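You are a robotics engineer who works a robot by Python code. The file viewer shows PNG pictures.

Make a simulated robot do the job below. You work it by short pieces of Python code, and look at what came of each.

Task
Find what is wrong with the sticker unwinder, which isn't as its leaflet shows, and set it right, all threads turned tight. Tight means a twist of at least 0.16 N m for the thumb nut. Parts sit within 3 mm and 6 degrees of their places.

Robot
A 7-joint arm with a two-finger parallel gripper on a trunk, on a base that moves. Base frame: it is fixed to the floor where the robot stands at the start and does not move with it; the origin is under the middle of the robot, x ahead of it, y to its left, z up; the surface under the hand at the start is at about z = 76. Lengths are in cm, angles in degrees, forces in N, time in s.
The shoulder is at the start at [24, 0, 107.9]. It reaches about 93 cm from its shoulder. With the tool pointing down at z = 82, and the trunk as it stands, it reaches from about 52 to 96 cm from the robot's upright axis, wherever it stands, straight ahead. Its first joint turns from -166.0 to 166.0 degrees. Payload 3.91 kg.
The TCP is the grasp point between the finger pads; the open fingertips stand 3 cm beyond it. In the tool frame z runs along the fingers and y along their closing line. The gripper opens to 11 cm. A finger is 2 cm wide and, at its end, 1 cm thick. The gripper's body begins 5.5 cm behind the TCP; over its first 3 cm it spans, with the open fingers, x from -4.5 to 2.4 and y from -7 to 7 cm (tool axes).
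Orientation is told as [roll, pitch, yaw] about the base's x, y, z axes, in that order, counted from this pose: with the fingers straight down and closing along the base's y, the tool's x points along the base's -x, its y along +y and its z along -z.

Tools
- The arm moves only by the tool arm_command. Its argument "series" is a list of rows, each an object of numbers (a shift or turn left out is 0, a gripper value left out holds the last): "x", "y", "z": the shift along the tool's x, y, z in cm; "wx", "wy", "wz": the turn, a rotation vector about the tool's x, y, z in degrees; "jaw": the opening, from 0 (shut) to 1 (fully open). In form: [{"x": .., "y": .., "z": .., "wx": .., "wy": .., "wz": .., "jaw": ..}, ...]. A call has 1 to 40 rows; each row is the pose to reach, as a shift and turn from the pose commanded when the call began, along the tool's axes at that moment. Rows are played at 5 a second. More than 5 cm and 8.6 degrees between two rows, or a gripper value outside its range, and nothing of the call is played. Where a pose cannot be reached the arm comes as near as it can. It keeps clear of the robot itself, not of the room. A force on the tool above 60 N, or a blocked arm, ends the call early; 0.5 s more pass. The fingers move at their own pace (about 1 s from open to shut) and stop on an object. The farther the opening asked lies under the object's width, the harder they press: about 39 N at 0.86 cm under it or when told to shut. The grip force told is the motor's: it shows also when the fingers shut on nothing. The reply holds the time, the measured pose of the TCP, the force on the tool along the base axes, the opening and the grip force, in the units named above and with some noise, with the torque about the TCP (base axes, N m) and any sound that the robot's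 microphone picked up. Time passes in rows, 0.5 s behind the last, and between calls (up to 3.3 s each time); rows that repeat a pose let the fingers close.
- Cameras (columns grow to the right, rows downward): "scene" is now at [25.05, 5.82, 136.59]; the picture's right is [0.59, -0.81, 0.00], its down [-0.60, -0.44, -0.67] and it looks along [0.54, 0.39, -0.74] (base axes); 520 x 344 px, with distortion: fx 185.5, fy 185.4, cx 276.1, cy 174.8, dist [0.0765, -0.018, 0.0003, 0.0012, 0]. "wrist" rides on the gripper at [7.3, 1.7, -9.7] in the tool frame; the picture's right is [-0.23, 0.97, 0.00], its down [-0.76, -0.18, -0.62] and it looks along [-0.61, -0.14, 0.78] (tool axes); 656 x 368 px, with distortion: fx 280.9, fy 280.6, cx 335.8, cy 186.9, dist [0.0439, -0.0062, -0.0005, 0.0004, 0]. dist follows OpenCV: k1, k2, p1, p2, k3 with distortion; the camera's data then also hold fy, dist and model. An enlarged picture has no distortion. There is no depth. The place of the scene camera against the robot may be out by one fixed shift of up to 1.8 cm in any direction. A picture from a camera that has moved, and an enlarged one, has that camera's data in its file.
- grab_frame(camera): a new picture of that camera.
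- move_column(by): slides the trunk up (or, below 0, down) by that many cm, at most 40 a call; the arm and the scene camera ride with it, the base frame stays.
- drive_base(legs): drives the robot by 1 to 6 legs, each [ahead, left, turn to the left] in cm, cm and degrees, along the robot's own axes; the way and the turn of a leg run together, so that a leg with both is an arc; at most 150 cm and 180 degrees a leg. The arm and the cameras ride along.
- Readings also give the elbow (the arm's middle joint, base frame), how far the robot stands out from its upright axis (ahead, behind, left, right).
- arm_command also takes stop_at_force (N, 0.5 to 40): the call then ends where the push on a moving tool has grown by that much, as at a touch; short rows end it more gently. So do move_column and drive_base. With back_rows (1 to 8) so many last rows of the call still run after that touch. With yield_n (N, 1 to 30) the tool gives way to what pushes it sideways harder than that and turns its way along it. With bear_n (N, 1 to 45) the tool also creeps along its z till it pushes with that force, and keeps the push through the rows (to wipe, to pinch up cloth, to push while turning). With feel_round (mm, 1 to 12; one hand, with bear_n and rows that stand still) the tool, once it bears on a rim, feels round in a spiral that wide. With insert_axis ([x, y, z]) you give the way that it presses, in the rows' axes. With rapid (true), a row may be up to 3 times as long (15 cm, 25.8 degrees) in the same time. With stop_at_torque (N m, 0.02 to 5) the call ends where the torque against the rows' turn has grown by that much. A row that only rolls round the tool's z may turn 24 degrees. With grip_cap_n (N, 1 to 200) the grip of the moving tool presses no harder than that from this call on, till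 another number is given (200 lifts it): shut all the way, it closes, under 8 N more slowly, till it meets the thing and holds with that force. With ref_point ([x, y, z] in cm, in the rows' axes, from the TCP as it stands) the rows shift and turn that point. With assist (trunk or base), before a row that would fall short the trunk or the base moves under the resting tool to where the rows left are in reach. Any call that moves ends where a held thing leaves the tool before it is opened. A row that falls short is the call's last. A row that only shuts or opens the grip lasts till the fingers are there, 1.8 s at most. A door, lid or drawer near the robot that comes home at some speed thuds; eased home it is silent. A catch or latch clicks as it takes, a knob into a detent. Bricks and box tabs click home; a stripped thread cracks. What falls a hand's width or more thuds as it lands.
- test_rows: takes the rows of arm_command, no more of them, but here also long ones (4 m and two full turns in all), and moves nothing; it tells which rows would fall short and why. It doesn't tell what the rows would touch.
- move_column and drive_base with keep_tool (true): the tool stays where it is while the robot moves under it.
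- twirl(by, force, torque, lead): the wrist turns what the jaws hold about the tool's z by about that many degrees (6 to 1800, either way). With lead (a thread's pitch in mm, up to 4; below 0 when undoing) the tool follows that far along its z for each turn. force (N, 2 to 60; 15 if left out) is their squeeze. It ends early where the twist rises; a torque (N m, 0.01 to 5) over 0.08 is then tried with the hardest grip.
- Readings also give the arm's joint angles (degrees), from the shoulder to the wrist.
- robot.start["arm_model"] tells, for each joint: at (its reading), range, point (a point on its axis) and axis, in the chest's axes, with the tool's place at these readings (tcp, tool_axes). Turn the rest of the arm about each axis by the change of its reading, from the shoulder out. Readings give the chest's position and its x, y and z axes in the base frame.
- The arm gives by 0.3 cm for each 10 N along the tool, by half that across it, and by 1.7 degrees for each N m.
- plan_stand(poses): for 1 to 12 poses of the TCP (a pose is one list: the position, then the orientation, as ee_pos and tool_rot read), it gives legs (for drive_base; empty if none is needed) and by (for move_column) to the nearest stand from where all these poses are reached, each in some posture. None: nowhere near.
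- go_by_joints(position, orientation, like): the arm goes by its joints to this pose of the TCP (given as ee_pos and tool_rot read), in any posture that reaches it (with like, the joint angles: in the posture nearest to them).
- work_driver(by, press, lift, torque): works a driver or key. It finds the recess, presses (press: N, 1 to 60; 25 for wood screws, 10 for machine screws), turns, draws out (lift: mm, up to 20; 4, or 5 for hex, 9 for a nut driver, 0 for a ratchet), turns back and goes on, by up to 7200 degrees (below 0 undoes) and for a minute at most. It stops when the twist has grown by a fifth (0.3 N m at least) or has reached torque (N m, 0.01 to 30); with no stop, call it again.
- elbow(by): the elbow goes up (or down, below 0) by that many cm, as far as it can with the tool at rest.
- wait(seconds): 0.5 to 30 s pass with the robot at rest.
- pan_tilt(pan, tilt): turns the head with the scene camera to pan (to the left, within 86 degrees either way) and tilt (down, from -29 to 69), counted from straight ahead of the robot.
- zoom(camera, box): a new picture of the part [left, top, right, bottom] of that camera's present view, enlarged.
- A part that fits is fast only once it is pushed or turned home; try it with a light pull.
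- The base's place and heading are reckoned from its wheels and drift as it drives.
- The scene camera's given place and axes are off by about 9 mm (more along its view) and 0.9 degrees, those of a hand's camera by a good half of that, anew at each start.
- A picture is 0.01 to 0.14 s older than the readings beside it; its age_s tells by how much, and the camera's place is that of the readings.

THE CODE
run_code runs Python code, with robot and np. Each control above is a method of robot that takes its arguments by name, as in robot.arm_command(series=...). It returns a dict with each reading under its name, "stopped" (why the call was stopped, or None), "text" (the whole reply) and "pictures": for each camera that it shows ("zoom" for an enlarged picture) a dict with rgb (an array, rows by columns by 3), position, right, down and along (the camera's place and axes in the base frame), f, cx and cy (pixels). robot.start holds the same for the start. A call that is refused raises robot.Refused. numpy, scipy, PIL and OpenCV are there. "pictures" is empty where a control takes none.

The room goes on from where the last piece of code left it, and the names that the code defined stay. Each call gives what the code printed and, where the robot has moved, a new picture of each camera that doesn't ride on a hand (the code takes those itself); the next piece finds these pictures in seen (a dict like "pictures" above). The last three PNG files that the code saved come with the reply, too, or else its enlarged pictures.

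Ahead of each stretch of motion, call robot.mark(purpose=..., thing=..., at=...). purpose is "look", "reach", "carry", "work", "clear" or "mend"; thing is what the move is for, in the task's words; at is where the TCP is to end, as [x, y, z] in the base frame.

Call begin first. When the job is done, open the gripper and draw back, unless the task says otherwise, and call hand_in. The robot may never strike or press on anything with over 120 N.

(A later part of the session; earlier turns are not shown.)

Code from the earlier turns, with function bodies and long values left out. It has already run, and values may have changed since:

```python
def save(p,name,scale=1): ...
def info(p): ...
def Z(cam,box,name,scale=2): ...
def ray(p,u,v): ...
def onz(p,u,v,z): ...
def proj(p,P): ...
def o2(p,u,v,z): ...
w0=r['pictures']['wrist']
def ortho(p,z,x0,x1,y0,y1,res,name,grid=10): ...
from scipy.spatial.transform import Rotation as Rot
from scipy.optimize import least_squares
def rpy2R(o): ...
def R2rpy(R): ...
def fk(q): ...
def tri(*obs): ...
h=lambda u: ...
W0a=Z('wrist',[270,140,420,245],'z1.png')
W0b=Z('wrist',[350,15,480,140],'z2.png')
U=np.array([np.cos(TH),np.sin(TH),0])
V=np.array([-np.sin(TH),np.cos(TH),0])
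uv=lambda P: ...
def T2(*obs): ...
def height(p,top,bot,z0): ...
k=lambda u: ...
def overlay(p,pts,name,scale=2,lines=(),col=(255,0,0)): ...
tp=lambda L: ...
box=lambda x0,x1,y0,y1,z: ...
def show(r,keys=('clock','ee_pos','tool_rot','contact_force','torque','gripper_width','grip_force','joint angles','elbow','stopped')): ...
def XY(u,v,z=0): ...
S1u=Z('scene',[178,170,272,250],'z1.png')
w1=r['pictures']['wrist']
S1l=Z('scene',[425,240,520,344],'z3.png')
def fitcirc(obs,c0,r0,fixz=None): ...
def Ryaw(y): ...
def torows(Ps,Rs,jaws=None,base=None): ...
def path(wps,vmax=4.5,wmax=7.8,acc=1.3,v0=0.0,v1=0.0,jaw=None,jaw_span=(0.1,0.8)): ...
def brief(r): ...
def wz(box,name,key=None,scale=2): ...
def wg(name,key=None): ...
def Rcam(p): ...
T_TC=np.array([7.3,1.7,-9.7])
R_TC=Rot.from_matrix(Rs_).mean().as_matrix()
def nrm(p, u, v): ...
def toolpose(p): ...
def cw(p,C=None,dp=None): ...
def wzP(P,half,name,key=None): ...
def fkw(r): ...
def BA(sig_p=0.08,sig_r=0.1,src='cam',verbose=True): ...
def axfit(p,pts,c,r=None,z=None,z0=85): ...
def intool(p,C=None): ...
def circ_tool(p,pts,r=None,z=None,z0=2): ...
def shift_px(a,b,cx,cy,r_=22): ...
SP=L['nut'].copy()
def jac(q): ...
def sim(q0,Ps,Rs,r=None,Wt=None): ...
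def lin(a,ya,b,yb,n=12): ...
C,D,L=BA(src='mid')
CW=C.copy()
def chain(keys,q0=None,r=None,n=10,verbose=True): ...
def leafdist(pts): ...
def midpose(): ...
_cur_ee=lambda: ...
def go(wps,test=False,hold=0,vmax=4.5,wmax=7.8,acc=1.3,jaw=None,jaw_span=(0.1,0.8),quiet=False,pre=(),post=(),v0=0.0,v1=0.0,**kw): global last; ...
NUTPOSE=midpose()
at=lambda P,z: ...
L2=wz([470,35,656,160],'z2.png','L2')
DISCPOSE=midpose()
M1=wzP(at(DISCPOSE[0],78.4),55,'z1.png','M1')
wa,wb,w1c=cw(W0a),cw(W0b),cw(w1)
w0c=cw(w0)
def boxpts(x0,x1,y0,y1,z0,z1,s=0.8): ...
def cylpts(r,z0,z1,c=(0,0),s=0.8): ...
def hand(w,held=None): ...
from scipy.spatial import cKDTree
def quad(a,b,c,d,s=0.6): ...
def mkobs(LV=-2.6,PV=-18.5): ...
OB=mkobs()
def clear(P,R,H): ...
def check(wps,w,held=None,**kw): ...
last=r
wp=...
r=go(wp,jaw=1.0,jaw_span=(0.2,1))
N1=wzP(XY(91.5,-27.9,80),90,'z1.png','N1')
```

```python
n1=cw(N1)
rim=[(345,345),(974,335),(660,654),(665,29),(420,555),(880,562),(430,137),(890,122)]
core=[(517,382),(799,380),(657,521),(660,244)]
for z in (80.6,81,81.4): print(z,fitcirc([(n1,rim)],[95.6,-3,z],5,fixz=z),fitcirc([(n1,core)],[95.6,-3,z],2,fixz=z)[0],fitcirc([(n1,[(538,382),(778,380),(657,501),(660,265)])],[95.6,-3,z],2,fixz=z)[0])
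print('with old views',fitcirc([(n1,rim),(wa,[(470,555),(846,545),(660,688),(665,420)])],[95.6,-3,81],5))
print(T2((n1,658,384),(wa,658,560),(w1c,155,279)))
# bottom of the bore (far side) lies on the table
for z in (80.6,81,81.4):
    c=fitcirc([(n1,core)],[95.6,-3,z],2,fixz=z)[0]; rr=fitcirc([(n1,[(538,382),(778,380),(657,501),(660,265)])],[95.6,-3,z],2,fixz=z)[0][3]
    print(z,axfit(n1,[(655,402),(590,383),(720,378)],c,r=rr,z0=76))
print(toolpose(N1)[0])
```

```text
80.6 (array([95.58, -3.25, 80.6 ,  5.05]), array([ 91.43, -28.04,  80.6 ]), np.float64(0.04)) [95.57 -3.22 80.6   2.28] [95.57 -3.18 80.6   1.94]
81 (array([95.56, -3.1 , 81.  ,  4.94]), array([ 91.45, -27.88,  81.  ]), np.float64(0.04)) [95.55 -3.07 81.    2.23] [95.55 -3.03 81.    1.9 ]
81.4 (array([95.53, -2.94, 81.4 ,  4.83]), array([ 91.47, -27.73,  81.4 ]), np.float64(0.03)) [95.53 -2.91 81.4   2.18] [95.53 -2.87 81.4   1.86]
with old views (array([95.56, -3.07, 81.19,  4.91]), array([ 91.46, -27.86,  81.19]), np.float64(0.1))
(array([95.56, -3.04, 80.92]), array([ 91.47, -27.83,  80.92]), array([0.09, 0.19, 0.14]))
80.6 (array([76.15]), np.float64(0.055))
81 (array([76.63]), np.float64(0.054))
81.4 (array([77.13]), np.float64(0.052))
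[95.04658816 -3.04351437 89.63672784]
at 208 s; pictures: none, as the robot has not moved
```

```python
p0=midpose()[0]; d=np.array([0.51,-0.08,0])
r=go([(p0+d+[0,0,-3],-75),(at(p0+d,80.7),-75)],vmax=2.0,acc=0.7,stop_at_force=6)
O1=wzP(XY(91.5,-27.9,80.8),130,'z1.png','O1'); print(midpose()[0].round(2))
```

```text
clock: 212.3 | ee_pos: [95.59, -2.77, 80.66] | tool_rot: [-0.1, -0.1, -75.4] | contact_force: [-0.5, -0.2, 0.3] | torque: [0.01, 0.01, 0.02] | gripper_width: 10.97 | grip_force: 0.0 | joint angles: [67.5, 80.8, -97.8, 48.1, -91.9, 78.2, -108.4] | elbow: [60.92, 3.21, 108.67] | joints allow a turn about the tool's z of: [280.0, -60.0] | chest position: [26.8, 26.66, 114.9]
  uv tcp [ 91.57 -27.58  80.66] elbow [ 59.65 -12.77 108.67] stopped: None
[95.57 -2.84 80.72]
at 212 s; pictures: scene, z1.png
```

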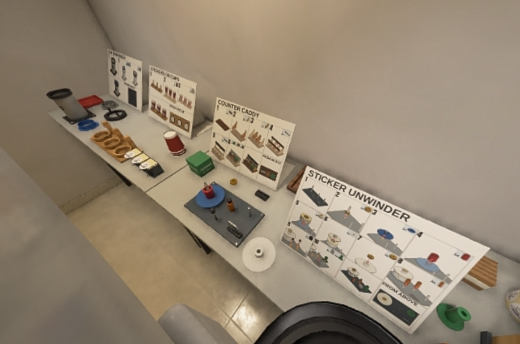

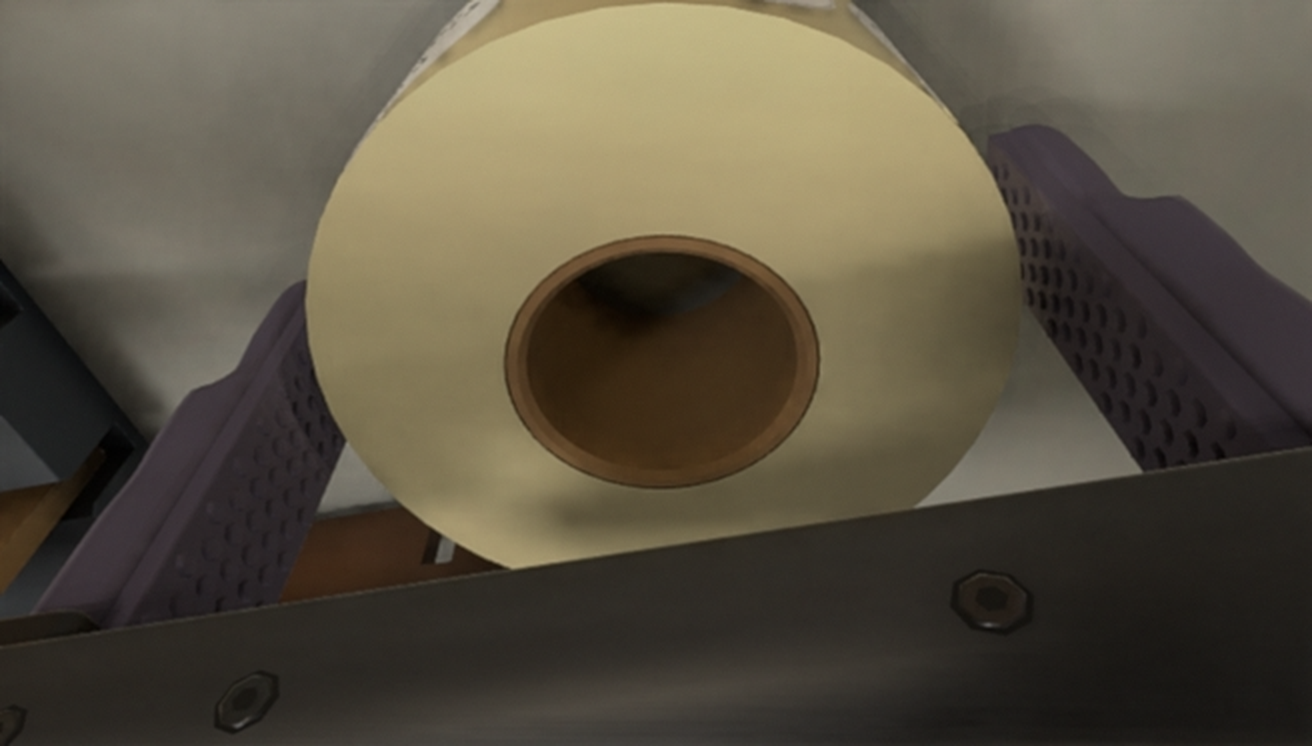

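```python
rimO=[(306,295),(1020,280),(663,2),(400,505),(920,505),(385,120),(945,110)]
x,_=circ_tool(O1,rimO,r=4.95,z0=0); print(x,_, fitcirc([(n1,rim),(cw(O1),rimO)],[95.6,-3,81],5))
r=robot.arm_command(series=[dict(x=float(x[0]),y=float(x[1]),jaw=0.93),dict(x=float(x[0]),y=float(x[1]),jaw=0.0),dict(x=float(x[0]),y=float(x[1]),jaw=0.0),dict(x=float(x[0]),y=float(x[1]),jaw=0.0)],grip_cap_n=30); last=r; brief(r)
P1=wzP(XY(91.5,-27.9,80.8),140,'z1.png','P1'); print(midpose()[0].round(2))
```

```text
[-0.142  0.036 -0.215] 0.031 (array([95.59, -3.1 , 80.94,  4.97]), array([ 91.48, -27.9 ,  80.94]), np.float64(0.07))
clock: 213.6 | ee_pos: [95.71, -2.96, 80.61] | tool_rot: [-0.1, -0.1, -75.5] | contact_force: [0.3, 0.0, -0.5] | mean force: [-0.52, 0.08, 0.06] | torque: [0.03, 0.05, 0.0] | gripper_width: 9.84 | grip_force: 26.4 | joint angles: [67.2, 80.7, -97.7, 47.2, -91.8, 78.1, -108.9] | elbow: [60.87, 2.91, 108.24] | joints allow a turn about the tool's z of: [280.0, -60.0] | chest position: [26.81, 26.66, 114.9]
  uv tcp [ 91.63 -27.79  80.61] elbow [ 59.53 -13.05 108.24] stopped: None
[95.67 -3.02 80.6 ]
at 214 s; pictures: scene, z1.png
```

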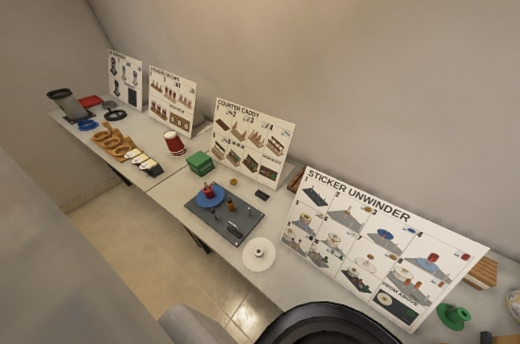

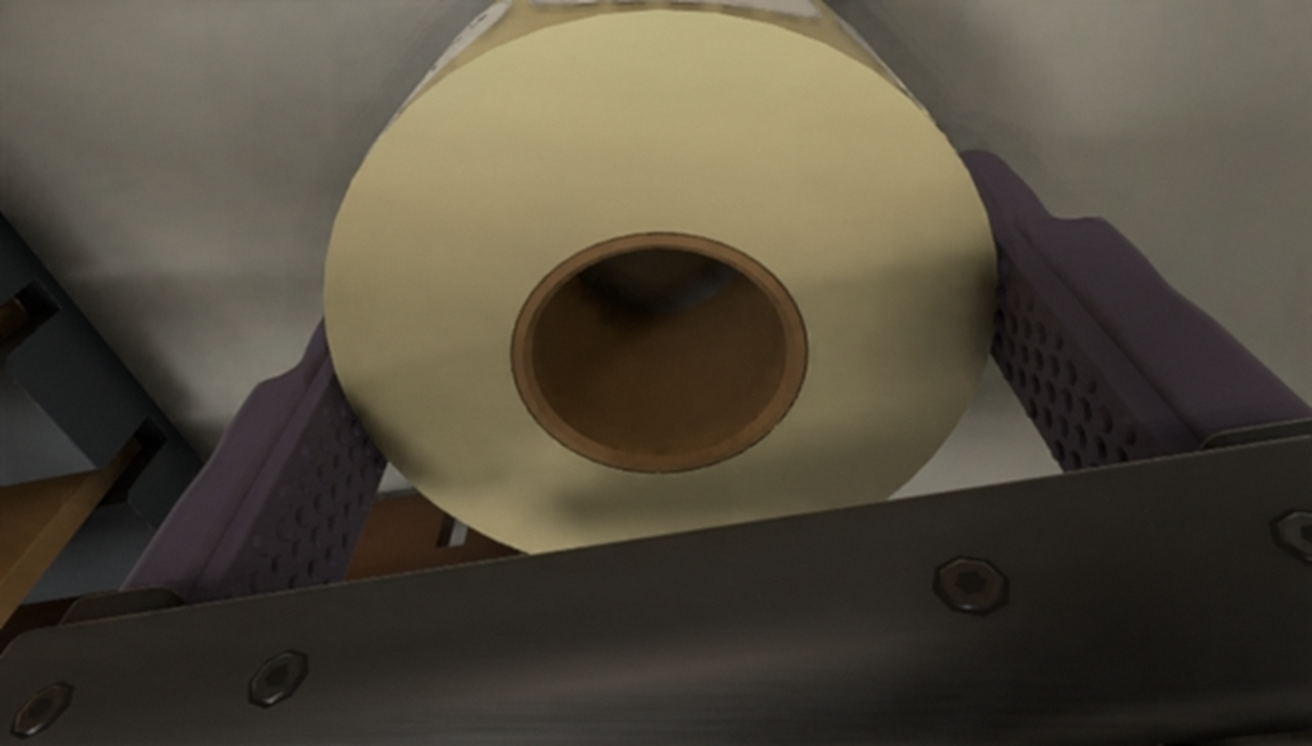

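```python
ROLL_IN,_=circ_tool(P1,[(324,290),(997,275),(660,11),(420,495),(890,497),(392,125),(935,120)],r=4.97,z0=0); print('roll in tool',ROLL_IN,_)
Sn=Z('scene',[182,175,240,220],'z1.png'); Sm=Z('scene',[205,195,270,248],'z2.png')
SOBS=[(S1u,339,102,'nut'),(S1u,549,257,'cap2'),(S1u,722,327,'post3'),(S1u,834,387,'scr_br'),(S1u,187,298,'scr_fl'),(S1u,311,64,'sug')]
def cs(p,x):
    q=dict(p); Rc=Rot.from_rotvec(x[3:],degrees=True).as_matrix()@Rcam(p); q['position']=np.array(p['position'])+x[:3]; q['right'],q['down'],q['along']=Rc.T; return q
def fitscene(SOBS):
    def res(x): return np.r_[np.ravel([(proj(cs(p,x),L[n])[0]-[h(u_),h(v_)])/p['f']*80/0.05 for p,u_,v_,n in SOBS]),x[:3]/0.9,x[3:]/0.7]
    s_=least_squares(res,np.zeros(6)); print(s_.x.round(2),(s_.fun[:-6]*0.05).round(2)); return s_.x
CS=fitscene(SOBS)
s1=cs(S1u,CS)
print('cap1',o2(s1,405,341,L['cap2'][2]),'scr_fr',o2(s1,617,635,77.3),o2(cw(L2),374,235,77.3))
```

```text
roll in tool [ 0.05  -0.005 -0.201] 0.037
[-0.09 -0.09 -0.45  0.13 -0.6  -1.05] [-0.06  0.07 -0.02 -0.1   0.    0.07  0.05  0.03  0.08 -0.11 -0.06  0.05]
cap1 [42.14 77.3  84.77] scr_fr [42.98 64.39 77.3 ] [42.95 64.19 77.3 ]
at 214 s; pictures: z1.png, z2.png
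```

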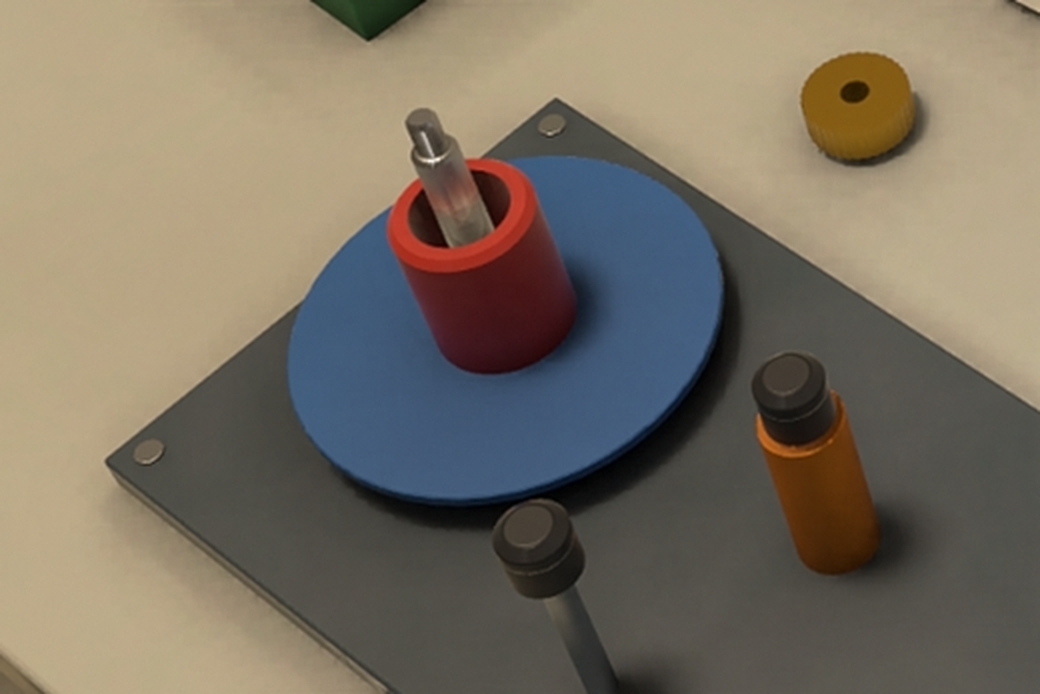

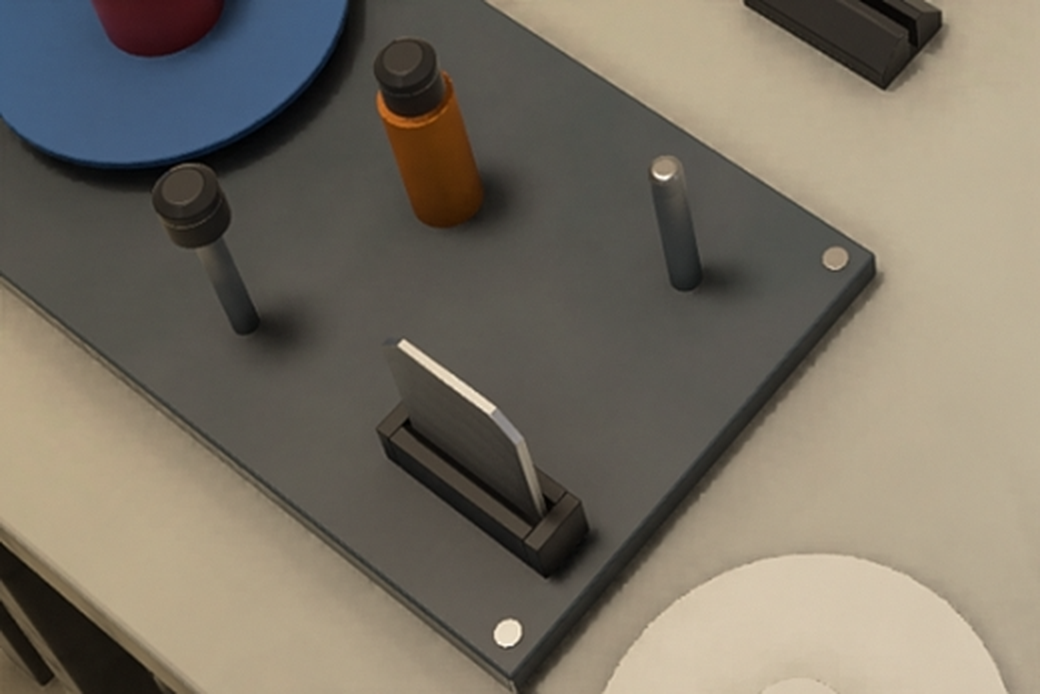

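```python
sn=cs(Sn,CS)
print('check cap2',o2(sn,787,376,L['cap2'][2]),L['cap2'].round(2),'scr_fl',o2(sn,149,452,77.3),L['scr_fl'].round(2))
print('stud top',axfit(sn,[(421,120)],SP,r=0,z0=87),o2(sn,421,120,87.35))
print('red top outer',fitcirc([(sn,[(388,228),(440,272),(537,195),(485,159),(500,252),(405,190)])],[45.3,88.1,83.8],1.9,fixz=83.75))
print('red base',axfit(sn,[(440,352),(490,373),(577,305),(545,358)],SP,z0=79))
print('blue',axfit(sn,[(288,360),(470,499),(722,280),(560,156),(640,425),(345,465)],SP,z0=79))
print('nut on table',o2(sn,854,92,77.45),NUTPOSE[0].round(2))
held=cylpts(5,-0.3,4.4)
wp=[(XY(91.6,-27.8,88),-75),(XY(91.3,-25,99),-73),(XY(88.5,-15,109.5),-63),(XY(81.5,1,113.5),-42),(XY(75,22,112.5),-12),(XY(69.5,47,105),17),(XY(67,68,97.5),36),(at(SP,93.3),40)]
check(wp,10,held)
```

```text
check cap2 [48.92 77.23 84.77] [48.93 77.23 84.77] scr_fl [36.14 91.54 77.3 ] [36.24 91.6  77.36]
stud top (array([87.3]), np.float64(0.025)) [45.33 88.09 87.35]
red top outer (array([45.32, 87.88, 83.8 ,  1.86]), array([66.64, 73.04, 83.8 ]), np.float64(0.07))
red base (array([78.89,  1.9 ]), np.float64(0.063))
blue (array([78.88,  5.73]), np.float64(0.128))
nut on table [57.4  90.21 77.45] [57.37 90.23 79.5 ]
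[ 91.6 -27.8  81.4] -75 q [  68.   81.  -97.   48.  -92.   79. -109.] elb [ 59. -13. 109.] armleaf 20 strips 1.3
[ 91.6 -27.8  83.5] -75 q [  68.   83.  -97.   50.  -91.   80. -108.] elb [ 59. -13. 110.] armleaf 20 strips 1.3
[ 91.6 -27.8  86.7] -75 q [  69.   86.  -96.   52.  -90.   83. -107.] elb [ 59. -14. 112.] armleaf 21 strips 1.4
[ 91.6 -27.5  91. ] -75 q [  70.   89.  -94.   54.  -88.   86. -106.] elb [ 58. -14. 114.] armleaf 22 strips 4.8
[ 91.5 -26.4  95.2] -74 q [  72.   92.  -93.   58.  -87.   89. -105.] elb [ 57. -14. 116.] armleaf 24 rack 6.0
[ 91.3 -24.9  99.3] -73 q [  73.   95.  -91.   62.  -85.   92. -103.] elb [ 57. -15. 118.] armleaf 25 rack 7.4
[ 90.8 -22.6 103. ] -71 q [  74.   98.  -89.   67.  -83.   95. -101.] elb [ 56. -15. 120.] armleaf 26 wall 9.3
[ 90.  -19.7 106.2] -68 q [ 76. 101. -86.  73. -81.  97. -99.] elb [ 54. -15. 122.] armleaf 27 wall 9.9
[ 89.  -16.4 108.8] -65 q [ 78. 103. -84.  80. -78.  98. -97.] elb [ 53. -15. 123.] armleaf 28 wall 10.8
[ 87.6 -12.6 110.5] -60 q [ 80. 104. -81.  87. -76.  99. -95.] elb [ 52. -15. 124.] armleaf 28 leaflet 7.3
[ 85.9  -8.8 111.8] -55 q [ 82. 105. -78.  95. -74. 100. -94.] elb [ 51. -15. 125.] armleaf 28 leaflet 4.7
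[ 84.1  -5.  112.8] -50 q [ 83. 106. -76. 101. -71. 100. -93.] elb [ 50. -15. 126.] armleaf 29 leaflet 4.8
[ 82.3  -1.  113.4] -45 q [ 84. 107. -73. 108. -69. 100. -92.] elb [ 50. -15. 126.] armleaf 29 leaflet 5.4
[ 80.8   3.  113.5] -39 q [ 83. 107. -71. 114. -67. 100. -90.] elb [ 50. -15. 126.] armleaf 29 leaflet 5.5
[ 79.3   7.2 113.4] -33 q [ 81. 107. -69. 119. -65.  99. -89.] elb [ 51. -14. 127.] armleaf 30 leaflet 5.4
[ 78.   11.3 113.2] -27 q [ 78. 108. -68. 123. -63.  98. -88.] elb [ 53. -14. 127.] armleaf 30 leaflet 5.2
[ 76.8  15.5 113. ] -21 q [ 74. 108. -67. 126. -61.  97. -86.] elb [ 55. -13. 128.] armleaf 30 leaflet 5.0
[ 75.6  19.7 112.7] -15 q [ 69. 110. -66. 129. -60.  95. -85.] elb [ 58. -11. 128.] armleaf 30 leaflet 5.0
[ 74.5  23.9 112.3] -10 q [ 63. 111. -67. 130. -59.  93. -83.] elb [ 61.  -9. 129.] armleaf 30 leaflet 5.1
[ 73.4  28.  111.5] -4 q [ 56. 112. -68. 131. -59.  91. -81.] elb [ 64.  -7. 130.] armleaf 29 leaflet 5.1
[ 72.5  32.1 110.3] 1 q [ 48. 113. -71. 131. -60.  88. -80.] elb [ 67.  -4. 130.] armleaf 28 leaflet 5.3
[ 71.6  36.2 108.9] 5 q [ 40. 114. -74. 130. -62.  85. -78.] elb [ 70.   0. 131.] armleaf 27 leaflet 5.4
[ 70.7  40.2 107.4] 10 q [ 32. 115. -78. 129. -64.  83. -78.] elb [ 72.   4. 131.] armleaf 26 leaflet 5.5
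[ 70.   44.2 105.9] 14 q [ 24. 114. -82. 126. -66.  82. -78.] elb [ 74.   8. 130.] armleaf 26 leaflet 6.4
[ 69.3  48.3 104.6] 18 q [ 16. 114. -86. 122. -68.  81. -78.] elb [ 75.  13. 130.] armleaf 25 leaflet 8.5
[ 68.7  52.5 103.3] 22 q [  8. 112. -89. 117. -70.  80. -80.] elb [ 76.  17. 129.] armleaf 24 leaflet 11.4
[ 68.1  56.6 102.1] 26 q [  0. 111. -92. 112. -71.  80. -82.] elb [ 77.  22. 128.] armleaf 23 leaflet 14.1
[ 67.7  60.7 100.7] 30 q [ -7. 109. -95. 105. -73.  80. -85.] elb [ 76.  26. 126.] armleaf 22 leaflet 17.3
[67.3 64.8 99.1] 33 q [-13. 106. -98.  98. -75.  80. -89.] elb [ 76.  30. 125.] armleaf 21 caddyleaf 20.4
[67.  68.6 97.2] 36 q [ -20.  104. -100.   91.  -76.   80.  -93.] elb [ 75.  34. 123.] armleaf 20 caddyleaf 19.7
[66.8 71.2 95.2] 38 q [ -24.  101. -101.   85.  -78.   80.  -96.] elb [ 74.  36. 121.] armleaf 19 caddyleaf 19.0
[66.7 72.7 93.9] 40 q [ -27.  100. -102.   82.  -78.   79.  -98.] elb [ 73.  38. 120.] armleaf 18 caddyleaf 18.4
[66.7 73.3 93.3] 40 q [ -28.   99. -103.   80.  -79.   79.  -99.] elb [ 73.  38. 120.] armleaf 18 caddyleaf 18.1
33 every row is in reach
at 214 s; pictures: scene
```

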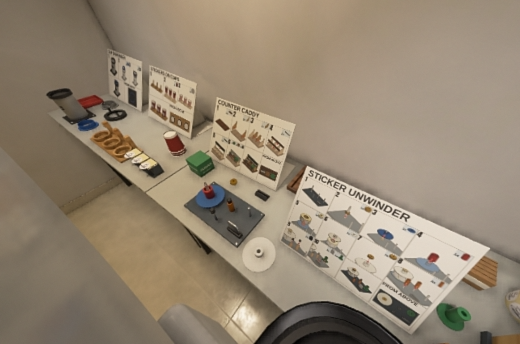

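```python
robot.mark(purpose='carry',thing='sticker roll: onto the red core',at=[45.3,88.1,83.3])
wp[0]=(at(midpose()[0],88),-75)
r=go(wp)
Qw=wg('w.png','Qw'); Q2=wz([0,15,190,122],'z2.png','Q2'); print(midpose()[0].round(2))
Sq=Z('scene',[175,150,245,215],'z3.png')
```

```text
clock: 220.7 | ee_pos: [45.16, 87.66, 93.25] | tool_rot: [0.0, -0.1, 40.3] | contact_force: [0.6, -1.1, -3.0] | torque: [0.01, -0.01, 0.0] | gripper_width: 9.84 | grip_force: 27.1 | joint angles: [-26.5, 95.4, -98.0, 81.7, -83.5, 82.8, -98.2] | elbow: [61.15, 55.6, 117.69] | joints allow a turn about the tool's z of: [280.0, -70.0] | chest position: [26.82, 26.66, 114.95]
  uv tcp [66.44 72.87 93.25] elbow [ 73.52  37.75 117.69] stopped: None
[45.06 87.72 93.38]
at 221 s; pictures: scene, w.png, z2.png, z3.png
```

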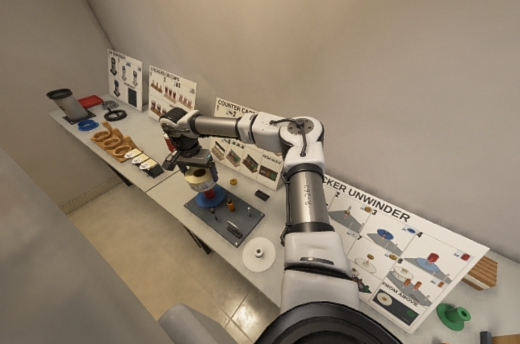

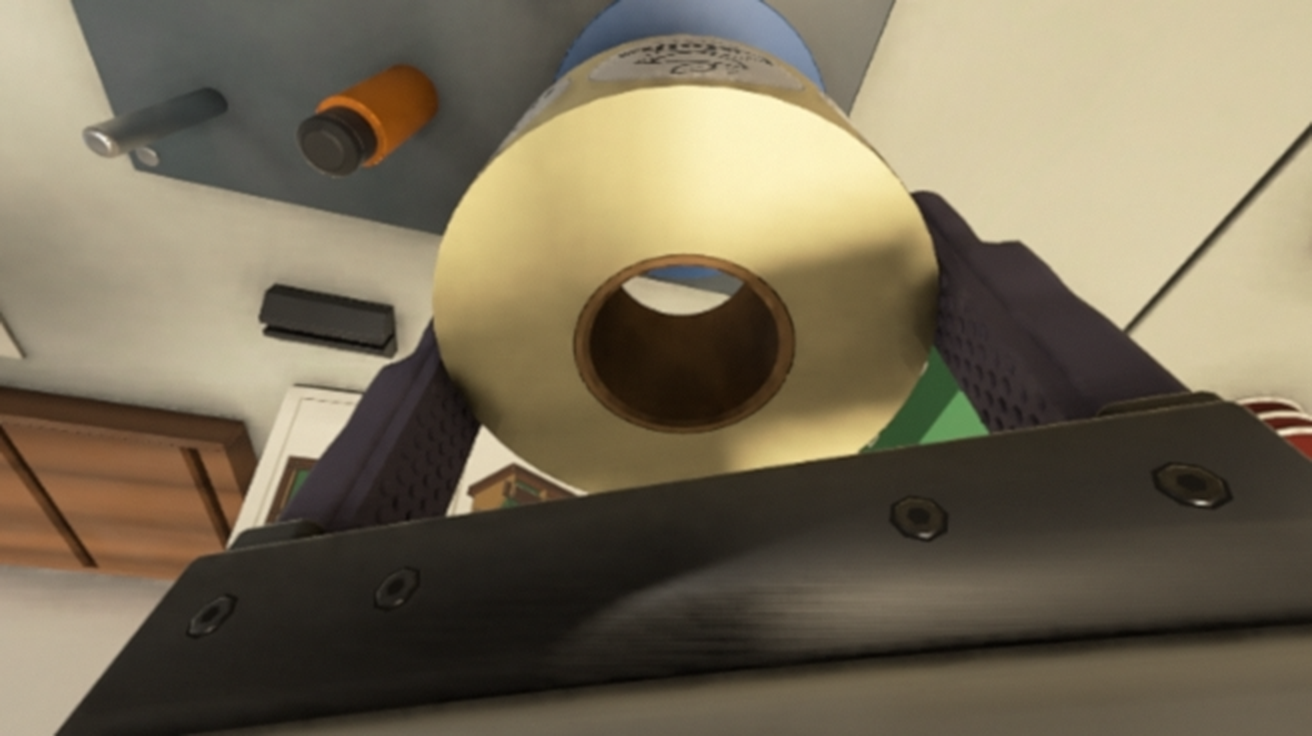

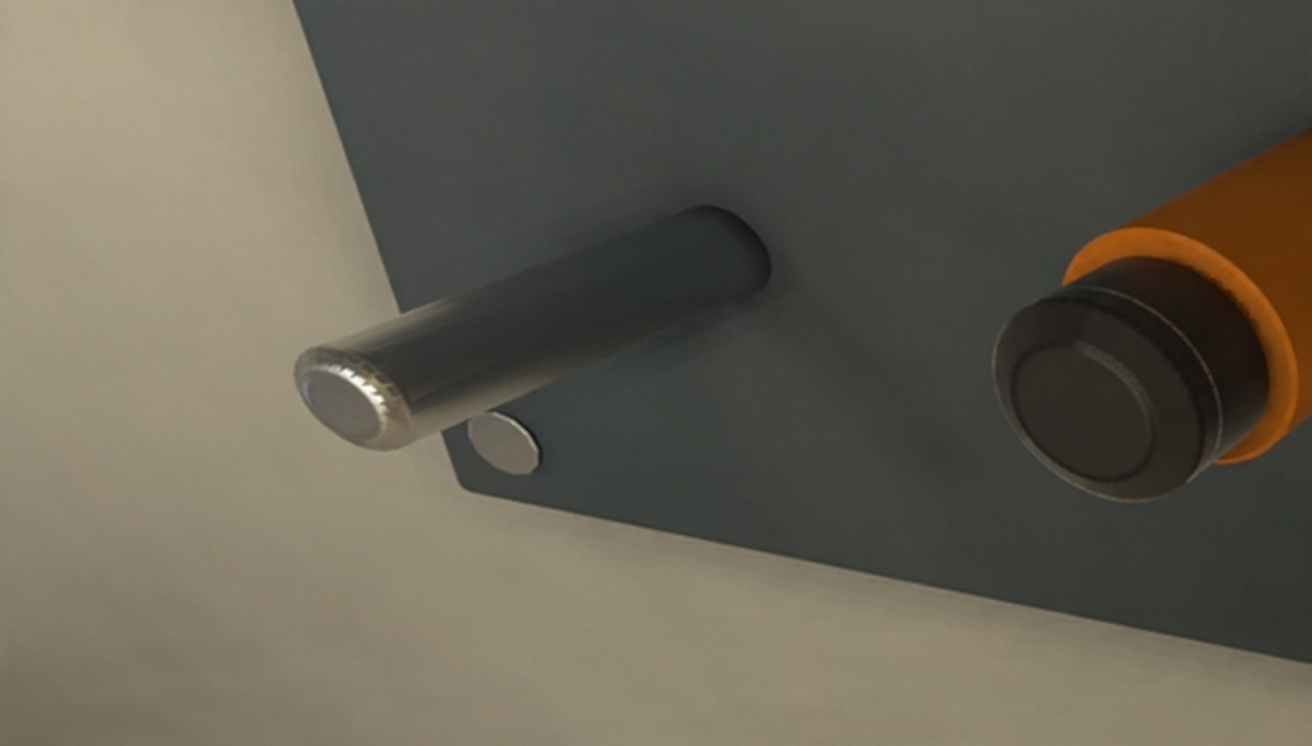

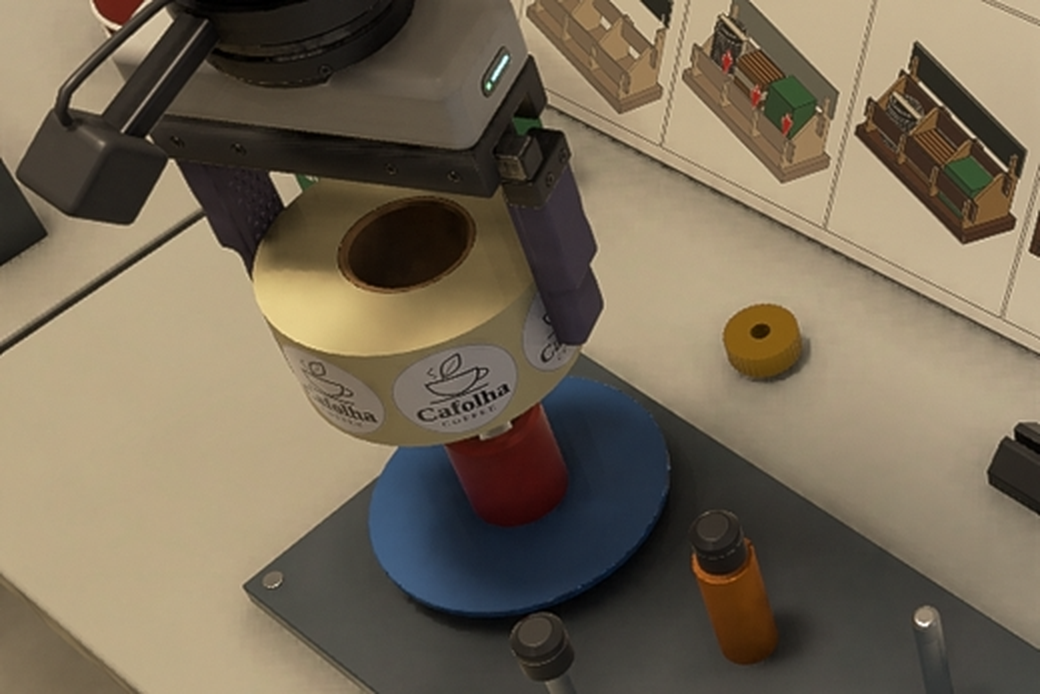

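```python
def locate(obs,sig_p=0.12,sig_r=0.1):
    e0,R0_=midpose(); Rc=Rot.from_rotvec(CW[3:],degrees=True).as_matrix()@R_TC; tc=T_TC+CW[:3]
    def res(x):
        Rt=Rot.from_rotvec(x[3:],degrees=True).as_matrix()@R0_; out=[]
        for p,n,u_,v_ in obs:
            c=Rc.T@(Rt.T@(L[n]-e0-x[:3])-tc); out+=list((c[:2]/c[2]-nrm(p,u_,v_))/(0.003 if p['f']<300 else 0.0012))
        return np.r_[out,x[:3]/sig_p,x[3:]/sig_r]
    s_=least_squares(res,np.zeros(6)); print('locate',s_.x.round(2),'res',np.abs(s_.fun[:-6]).max().round(1))
    return e0+s_.x[:3],Rot.from_rotvec(s_.x[3:],degrees=True).as_matrix()@R0_
Z('scene',[198,180,222,200],'z3.png')
Q1=wz([200,15,490,230],'z1.png','Q1')
e,Rt=locate([(Q2,'cap2',1083,412),(Q2,'post3',341,404),(Q2,'scr_br',504,443),(Q2,'c_br',461,489)]); print(e.round(2),R2rpy(Rt).round(2))
sq=cs(Sq,CS); print('roll top by scene',o2(sq,406,244,e[2]+0.2))
```

```text
locate [-0.   -0.09 -0.02  0.05  0.01  0.04] res 0.8
[45.05 87.63 93.36] [ 0.05 -0.11 40.39]
roll top by scene [44.99 87.77 93.56]
at 221 s; pictures: z3.png, z1.png
```

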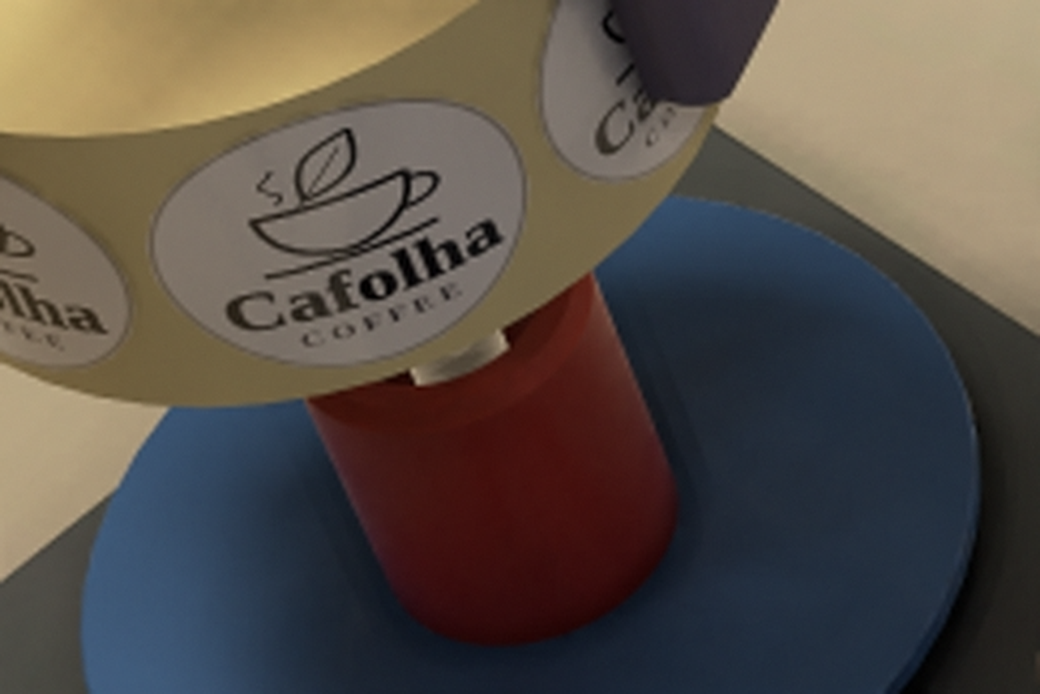

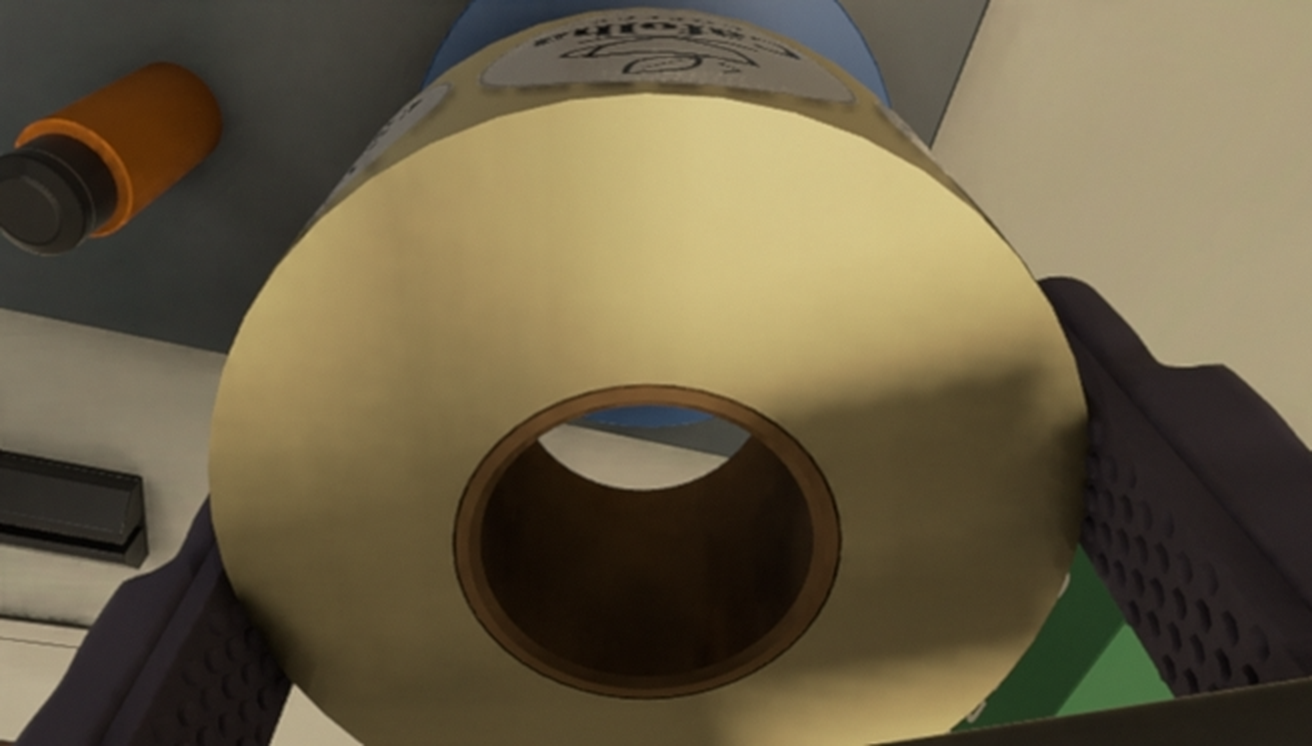

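```python
ROLL_IN,_=circ_tool(Q1,[(210,470),(1087,440),(650,93),(290,683),(1025,655),(330,212),(985,215)],r=4.97,z0=0); print('roll in tool',ROLL_IN,_)
def gorel(e,wps,**kw):
    off=midpose()[0]-e
    return go([(np.array(P)+off,y) for P,y in wps],**kw)
tgt=SP-Ryaw(40)@np.array([ROLL_IN[0],ROLL_IN[1],0])
r=gorel(e,[(at(tgt,91.8),40.3),(at(tgt,88.8),40.3)],vmax=1.5,acc=0.6)
R2=wz([0,15,190,122],'z2.png','R2'); R1=wz([200,15,490,230],'z1.png','R1'); print(midpose()[0].round(2),tgt.round(2))
```

```text
roll in tool [ 0.055  0.003 -0.212] 0.039
clock: 222.3 | ee_pos: [45.4, 88.48, 88.66] | tool_rot: [0.0, -0.1, 40.3] | contact_force: [-0.1, -0.4, -3.6] | torque: [0.0, -0.02, -0.03] | gripper_width: 9.84 | grip_force: 27.1 | joint angles: [-27.8, 91.8, -100.8, 78.9, -86.2, 79.8, -99.4] | elbow: [60.84, 55.96, 115.33] | joints allow a turn about the tool's z of: [270.0, -70.0] | chest position: [26.82, 26.68, 114.95]
  uv tcp [66.88 73.6  88.66] elbow [ 73.32  38.18 115.33] stopped: None
[45.34 88.41 88.72] [45.36 88.18 87.81]
at 222 s; pictures: scene, z2.png, z1.png
```

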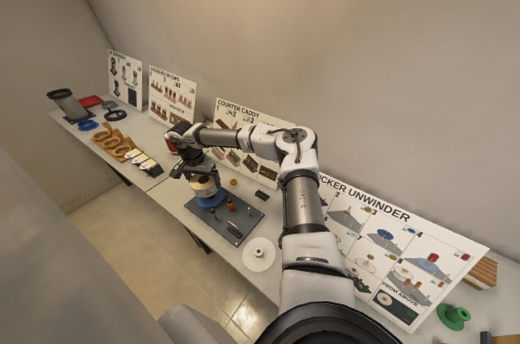

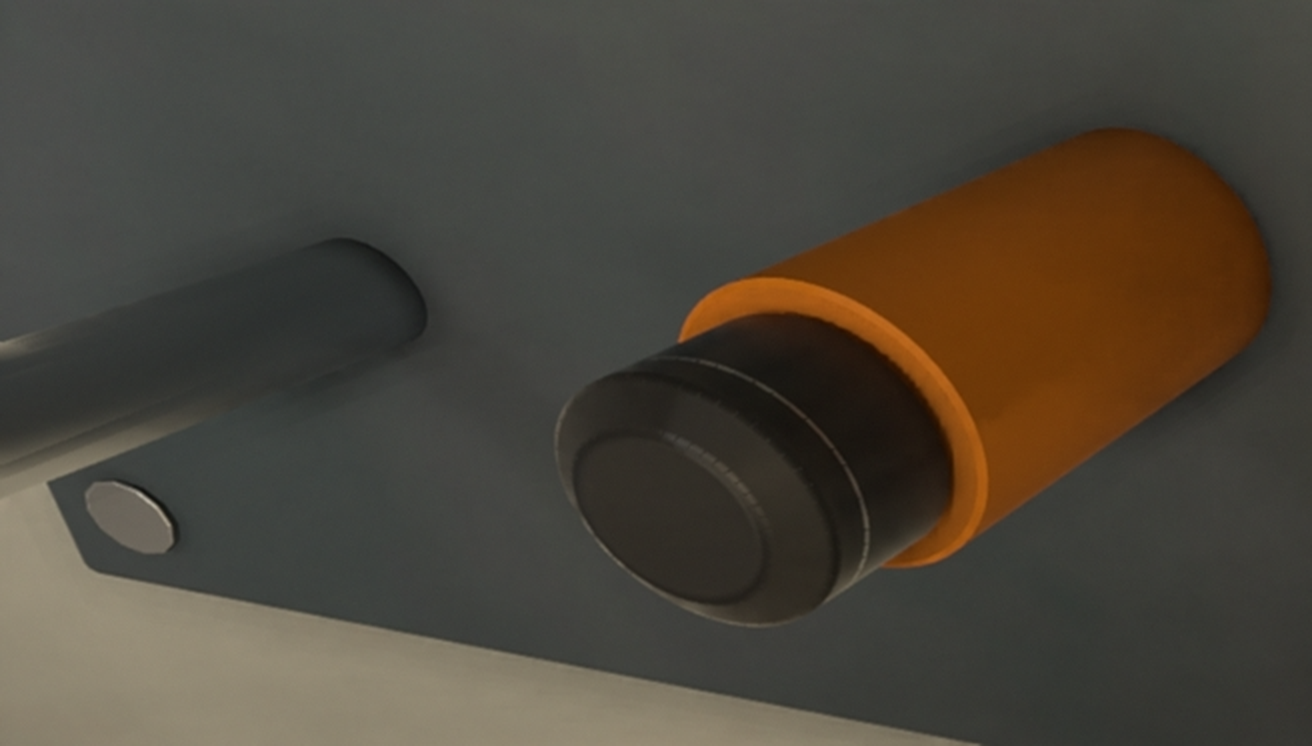

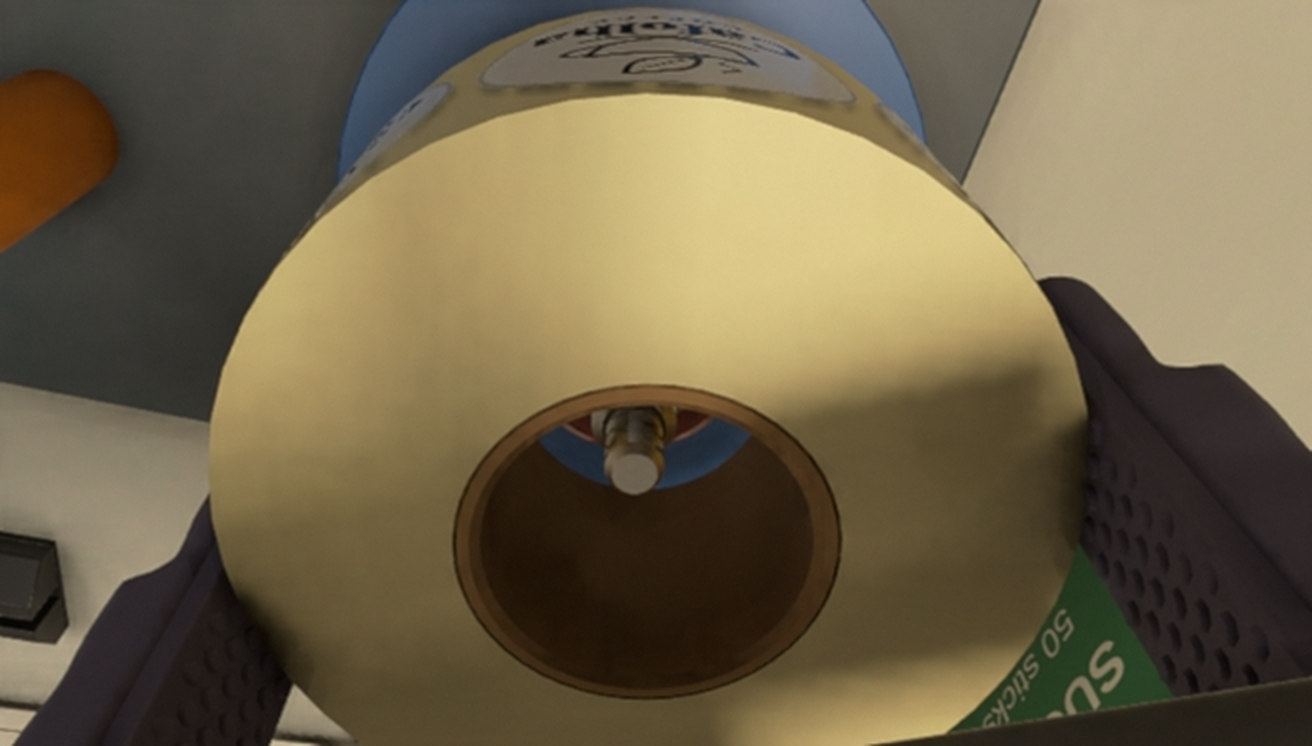

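```python
L['stud']=at(SP,87.33)
e,Rt=locate([(R2,'cap2',669,518),(R2,'scr_br',129,517),(R2,'c_br',92,571),(R1,'stud',634,474)]); print(e.round(2),R2rpy(Rt).round(2),'shift',(tgt-e)[:2].round(2))
print('stud in tool',(Rt.T@(L['stud']-e)).round(2))
r=gorel(e,[(at(tgt,88.4),40.3),(at(tgt,82.6),40.3)],vmax=0.5,acc=0.3,stop_at_force=8)
R3=wz([200,15,490,230],'z1.png','R3'); print(midpose()[0].round(2))
Sr=Z('scene',[175,150,245,215],'z3.png')
```

```text
locate [ 0.07 -0.04  0.15  0.01  0.    0.1 ] res 0.9
[45.41 88.37 88.87] [ 1.000e-02 -1.100e-01  4.044e+01] shift [-0.05 -0.19]
stud in tool [ 0.22 -0.11  1.54]
clock: 225.8 | ee_pos: [45.21, 88.19, 83.37] | tool_rot: [0.1, -0.1, 40.3] | contact_force: [-1.0, 0.3, -0.3] | torque: [-0.04, 0.05, 0.03] | gripper_width: 9.84 | grip_force: 27.2 | joint angles: [-28.8, 87.7, -104.0, 77.2, -89.3, 75.8, -99.4] | elbow: [59.91, 56.47, 112.57] | joints allow a turn about the tool's z of: [270.0, -70.0] | chest position: [26.8, 26.65, 114.94] | stopped in row 15: the force on the tool changed by as much as was asked; the commanded pose now lies on the row's line, as far along as the tool got
  uv tcp [66.62 73.37 83.37] elbow [ 72.55  38.91 112.57] stopped: stopped in row 15: the force on the tool changed by as much as was asked; the commanded pose now lies on the row's line, as far along as the tool got
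[45.23 88.2  83.45]
at 226 s; pictures: scene, z1.png, z3.png
```

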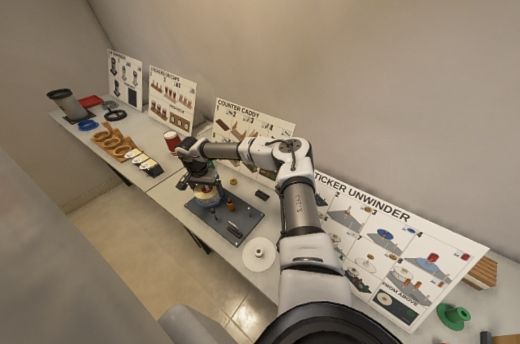

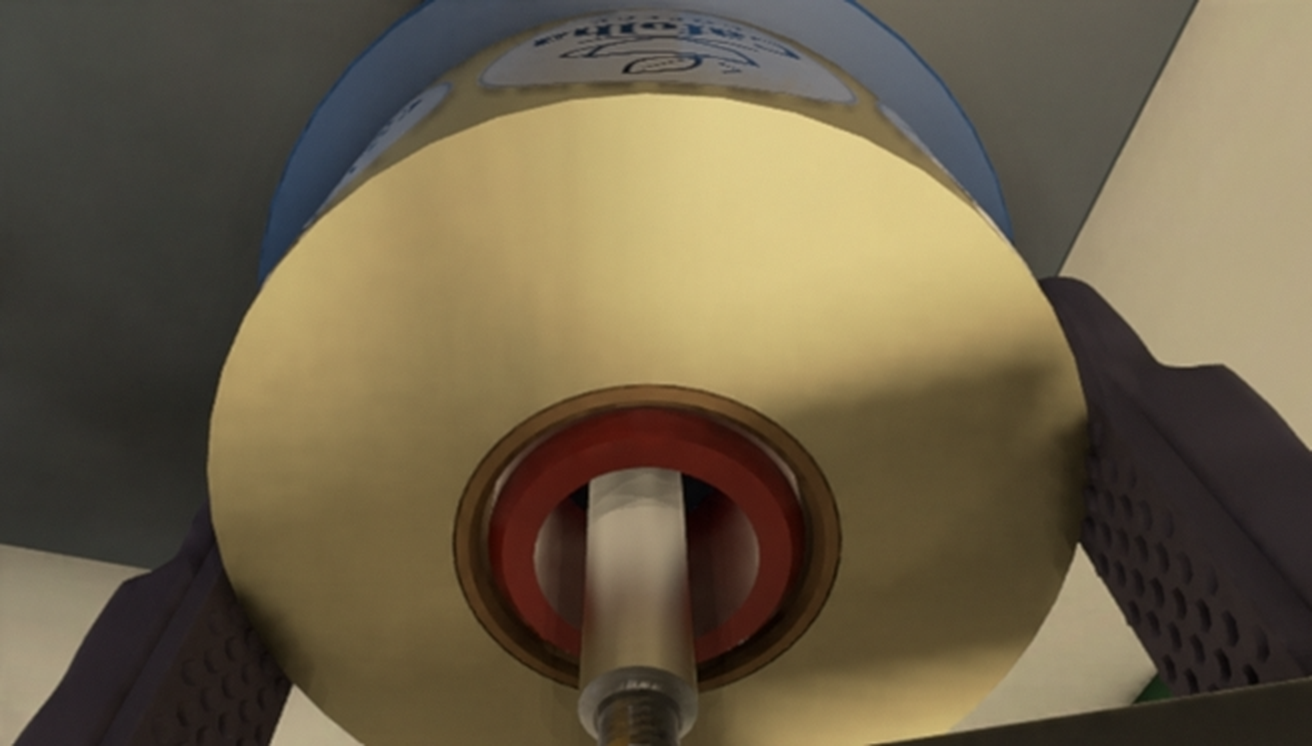

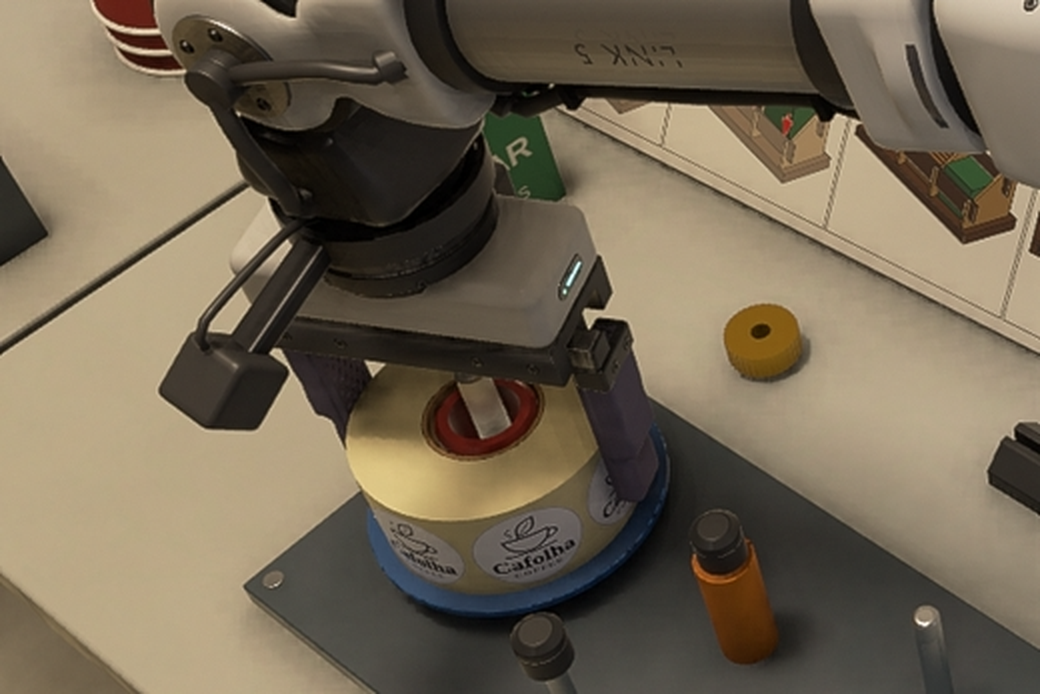

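```python
robot.mark(purpose='clear',thing='sticker roll',at=[45.3,88.1,91.5])
r=robot.arm_command(series=[dict(jaw=1.0)]); last=r
robot.mark(purpose='reach',thing='white top disc',at=[47.3,56.7,80.2])
p0=midpose()[0]
wp=[(at(p0,88),40.3),(XY(66.2,71,92.5),39),(XY(62.5,55,92.5),31),(XY(60.6,43.5,88.5),26),(at(DISCPOSE[0],84),25.3),(at(DISCPOSE[0],80.5),25.3)]
Qs,Rs,_=path(wp,vmax=3.8,acc=0.9)
for q in Qs: print(uv(q[:3]),round(q[3]))
n=len(Qs); jaws=[0.42 if (q[2]>91.3 or uv(q[:3])[1]<60) and uv(q[:3])[1]<68 else None for q in Qs]; print(jaws)
r=robot.arm_command(series=torows(Qs[:,:3],Rs,jaws)); last=r; brief(r)
T1=wzP(at(DISCPOSE[0],78.2),55,'z1.png','T1'); print(midpose()[0].round(2))
Sr=Z('scene',[182,165,242,215],'z3.png')
```

```text
[66.66 73.34 83.99] 40
[66.66 73.34 85.34] 40
[66.66 73.34 87.54] 40
[66.54 72.72 90.47] 40
[66.02 70.17 92.5 ] 39
[65.19 66.6  92.5 ] 37
[64.34 63.03 92.5 ] 35
[63.5  59.47 92.5 ] 33
[62.69 55.89 92.5 ] 31
[61.98 52.31 92.27] 30
[61.4  48.79 91.46] 28
[60.89 45.44 90.08] 27
[60.53 43.04 87.51] 26
[60.44 42.41 84.56] 25
[60.43 42.39 82.37] 25
[60.43 42.39 81.02] 25
[60.43 42.39 80.5 ] 25
[None, None, None, None, None, 0.42, 0.42, 0.42, 0.42, 0.42, 0.42, 0.42, 0.42, 0.42, 0.42, 0.42, 0.42]
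clock: 230.5 | ee_pos: [47.44, 56.7, 80.14] | tool_rot: [0.0, 0.1, 25.5] | contact_force: [-0.1, -0.6, 0.2] | torque: [-0.04, -0.02, 0.01] | gripper_width: 4.62 | grip_force: 0.1 | joint angles: [11.4, 92.2, -118.6, 137.0, -110.1, 69.1, -62.1] | elbow: [72.3, 34.16, 114.56] | joints allow a turn about the tool's z of: [260.0, -120.0] | chest position: [26.81, 26.67, 114.95]
  uv tcp [60.57 42.38 80.14] elbow [ 78.7   14.15 114.56] stopped: None
[47.43 56.71 80.21]
at 231 s; pictures: scene, z1.png, z3.png
```

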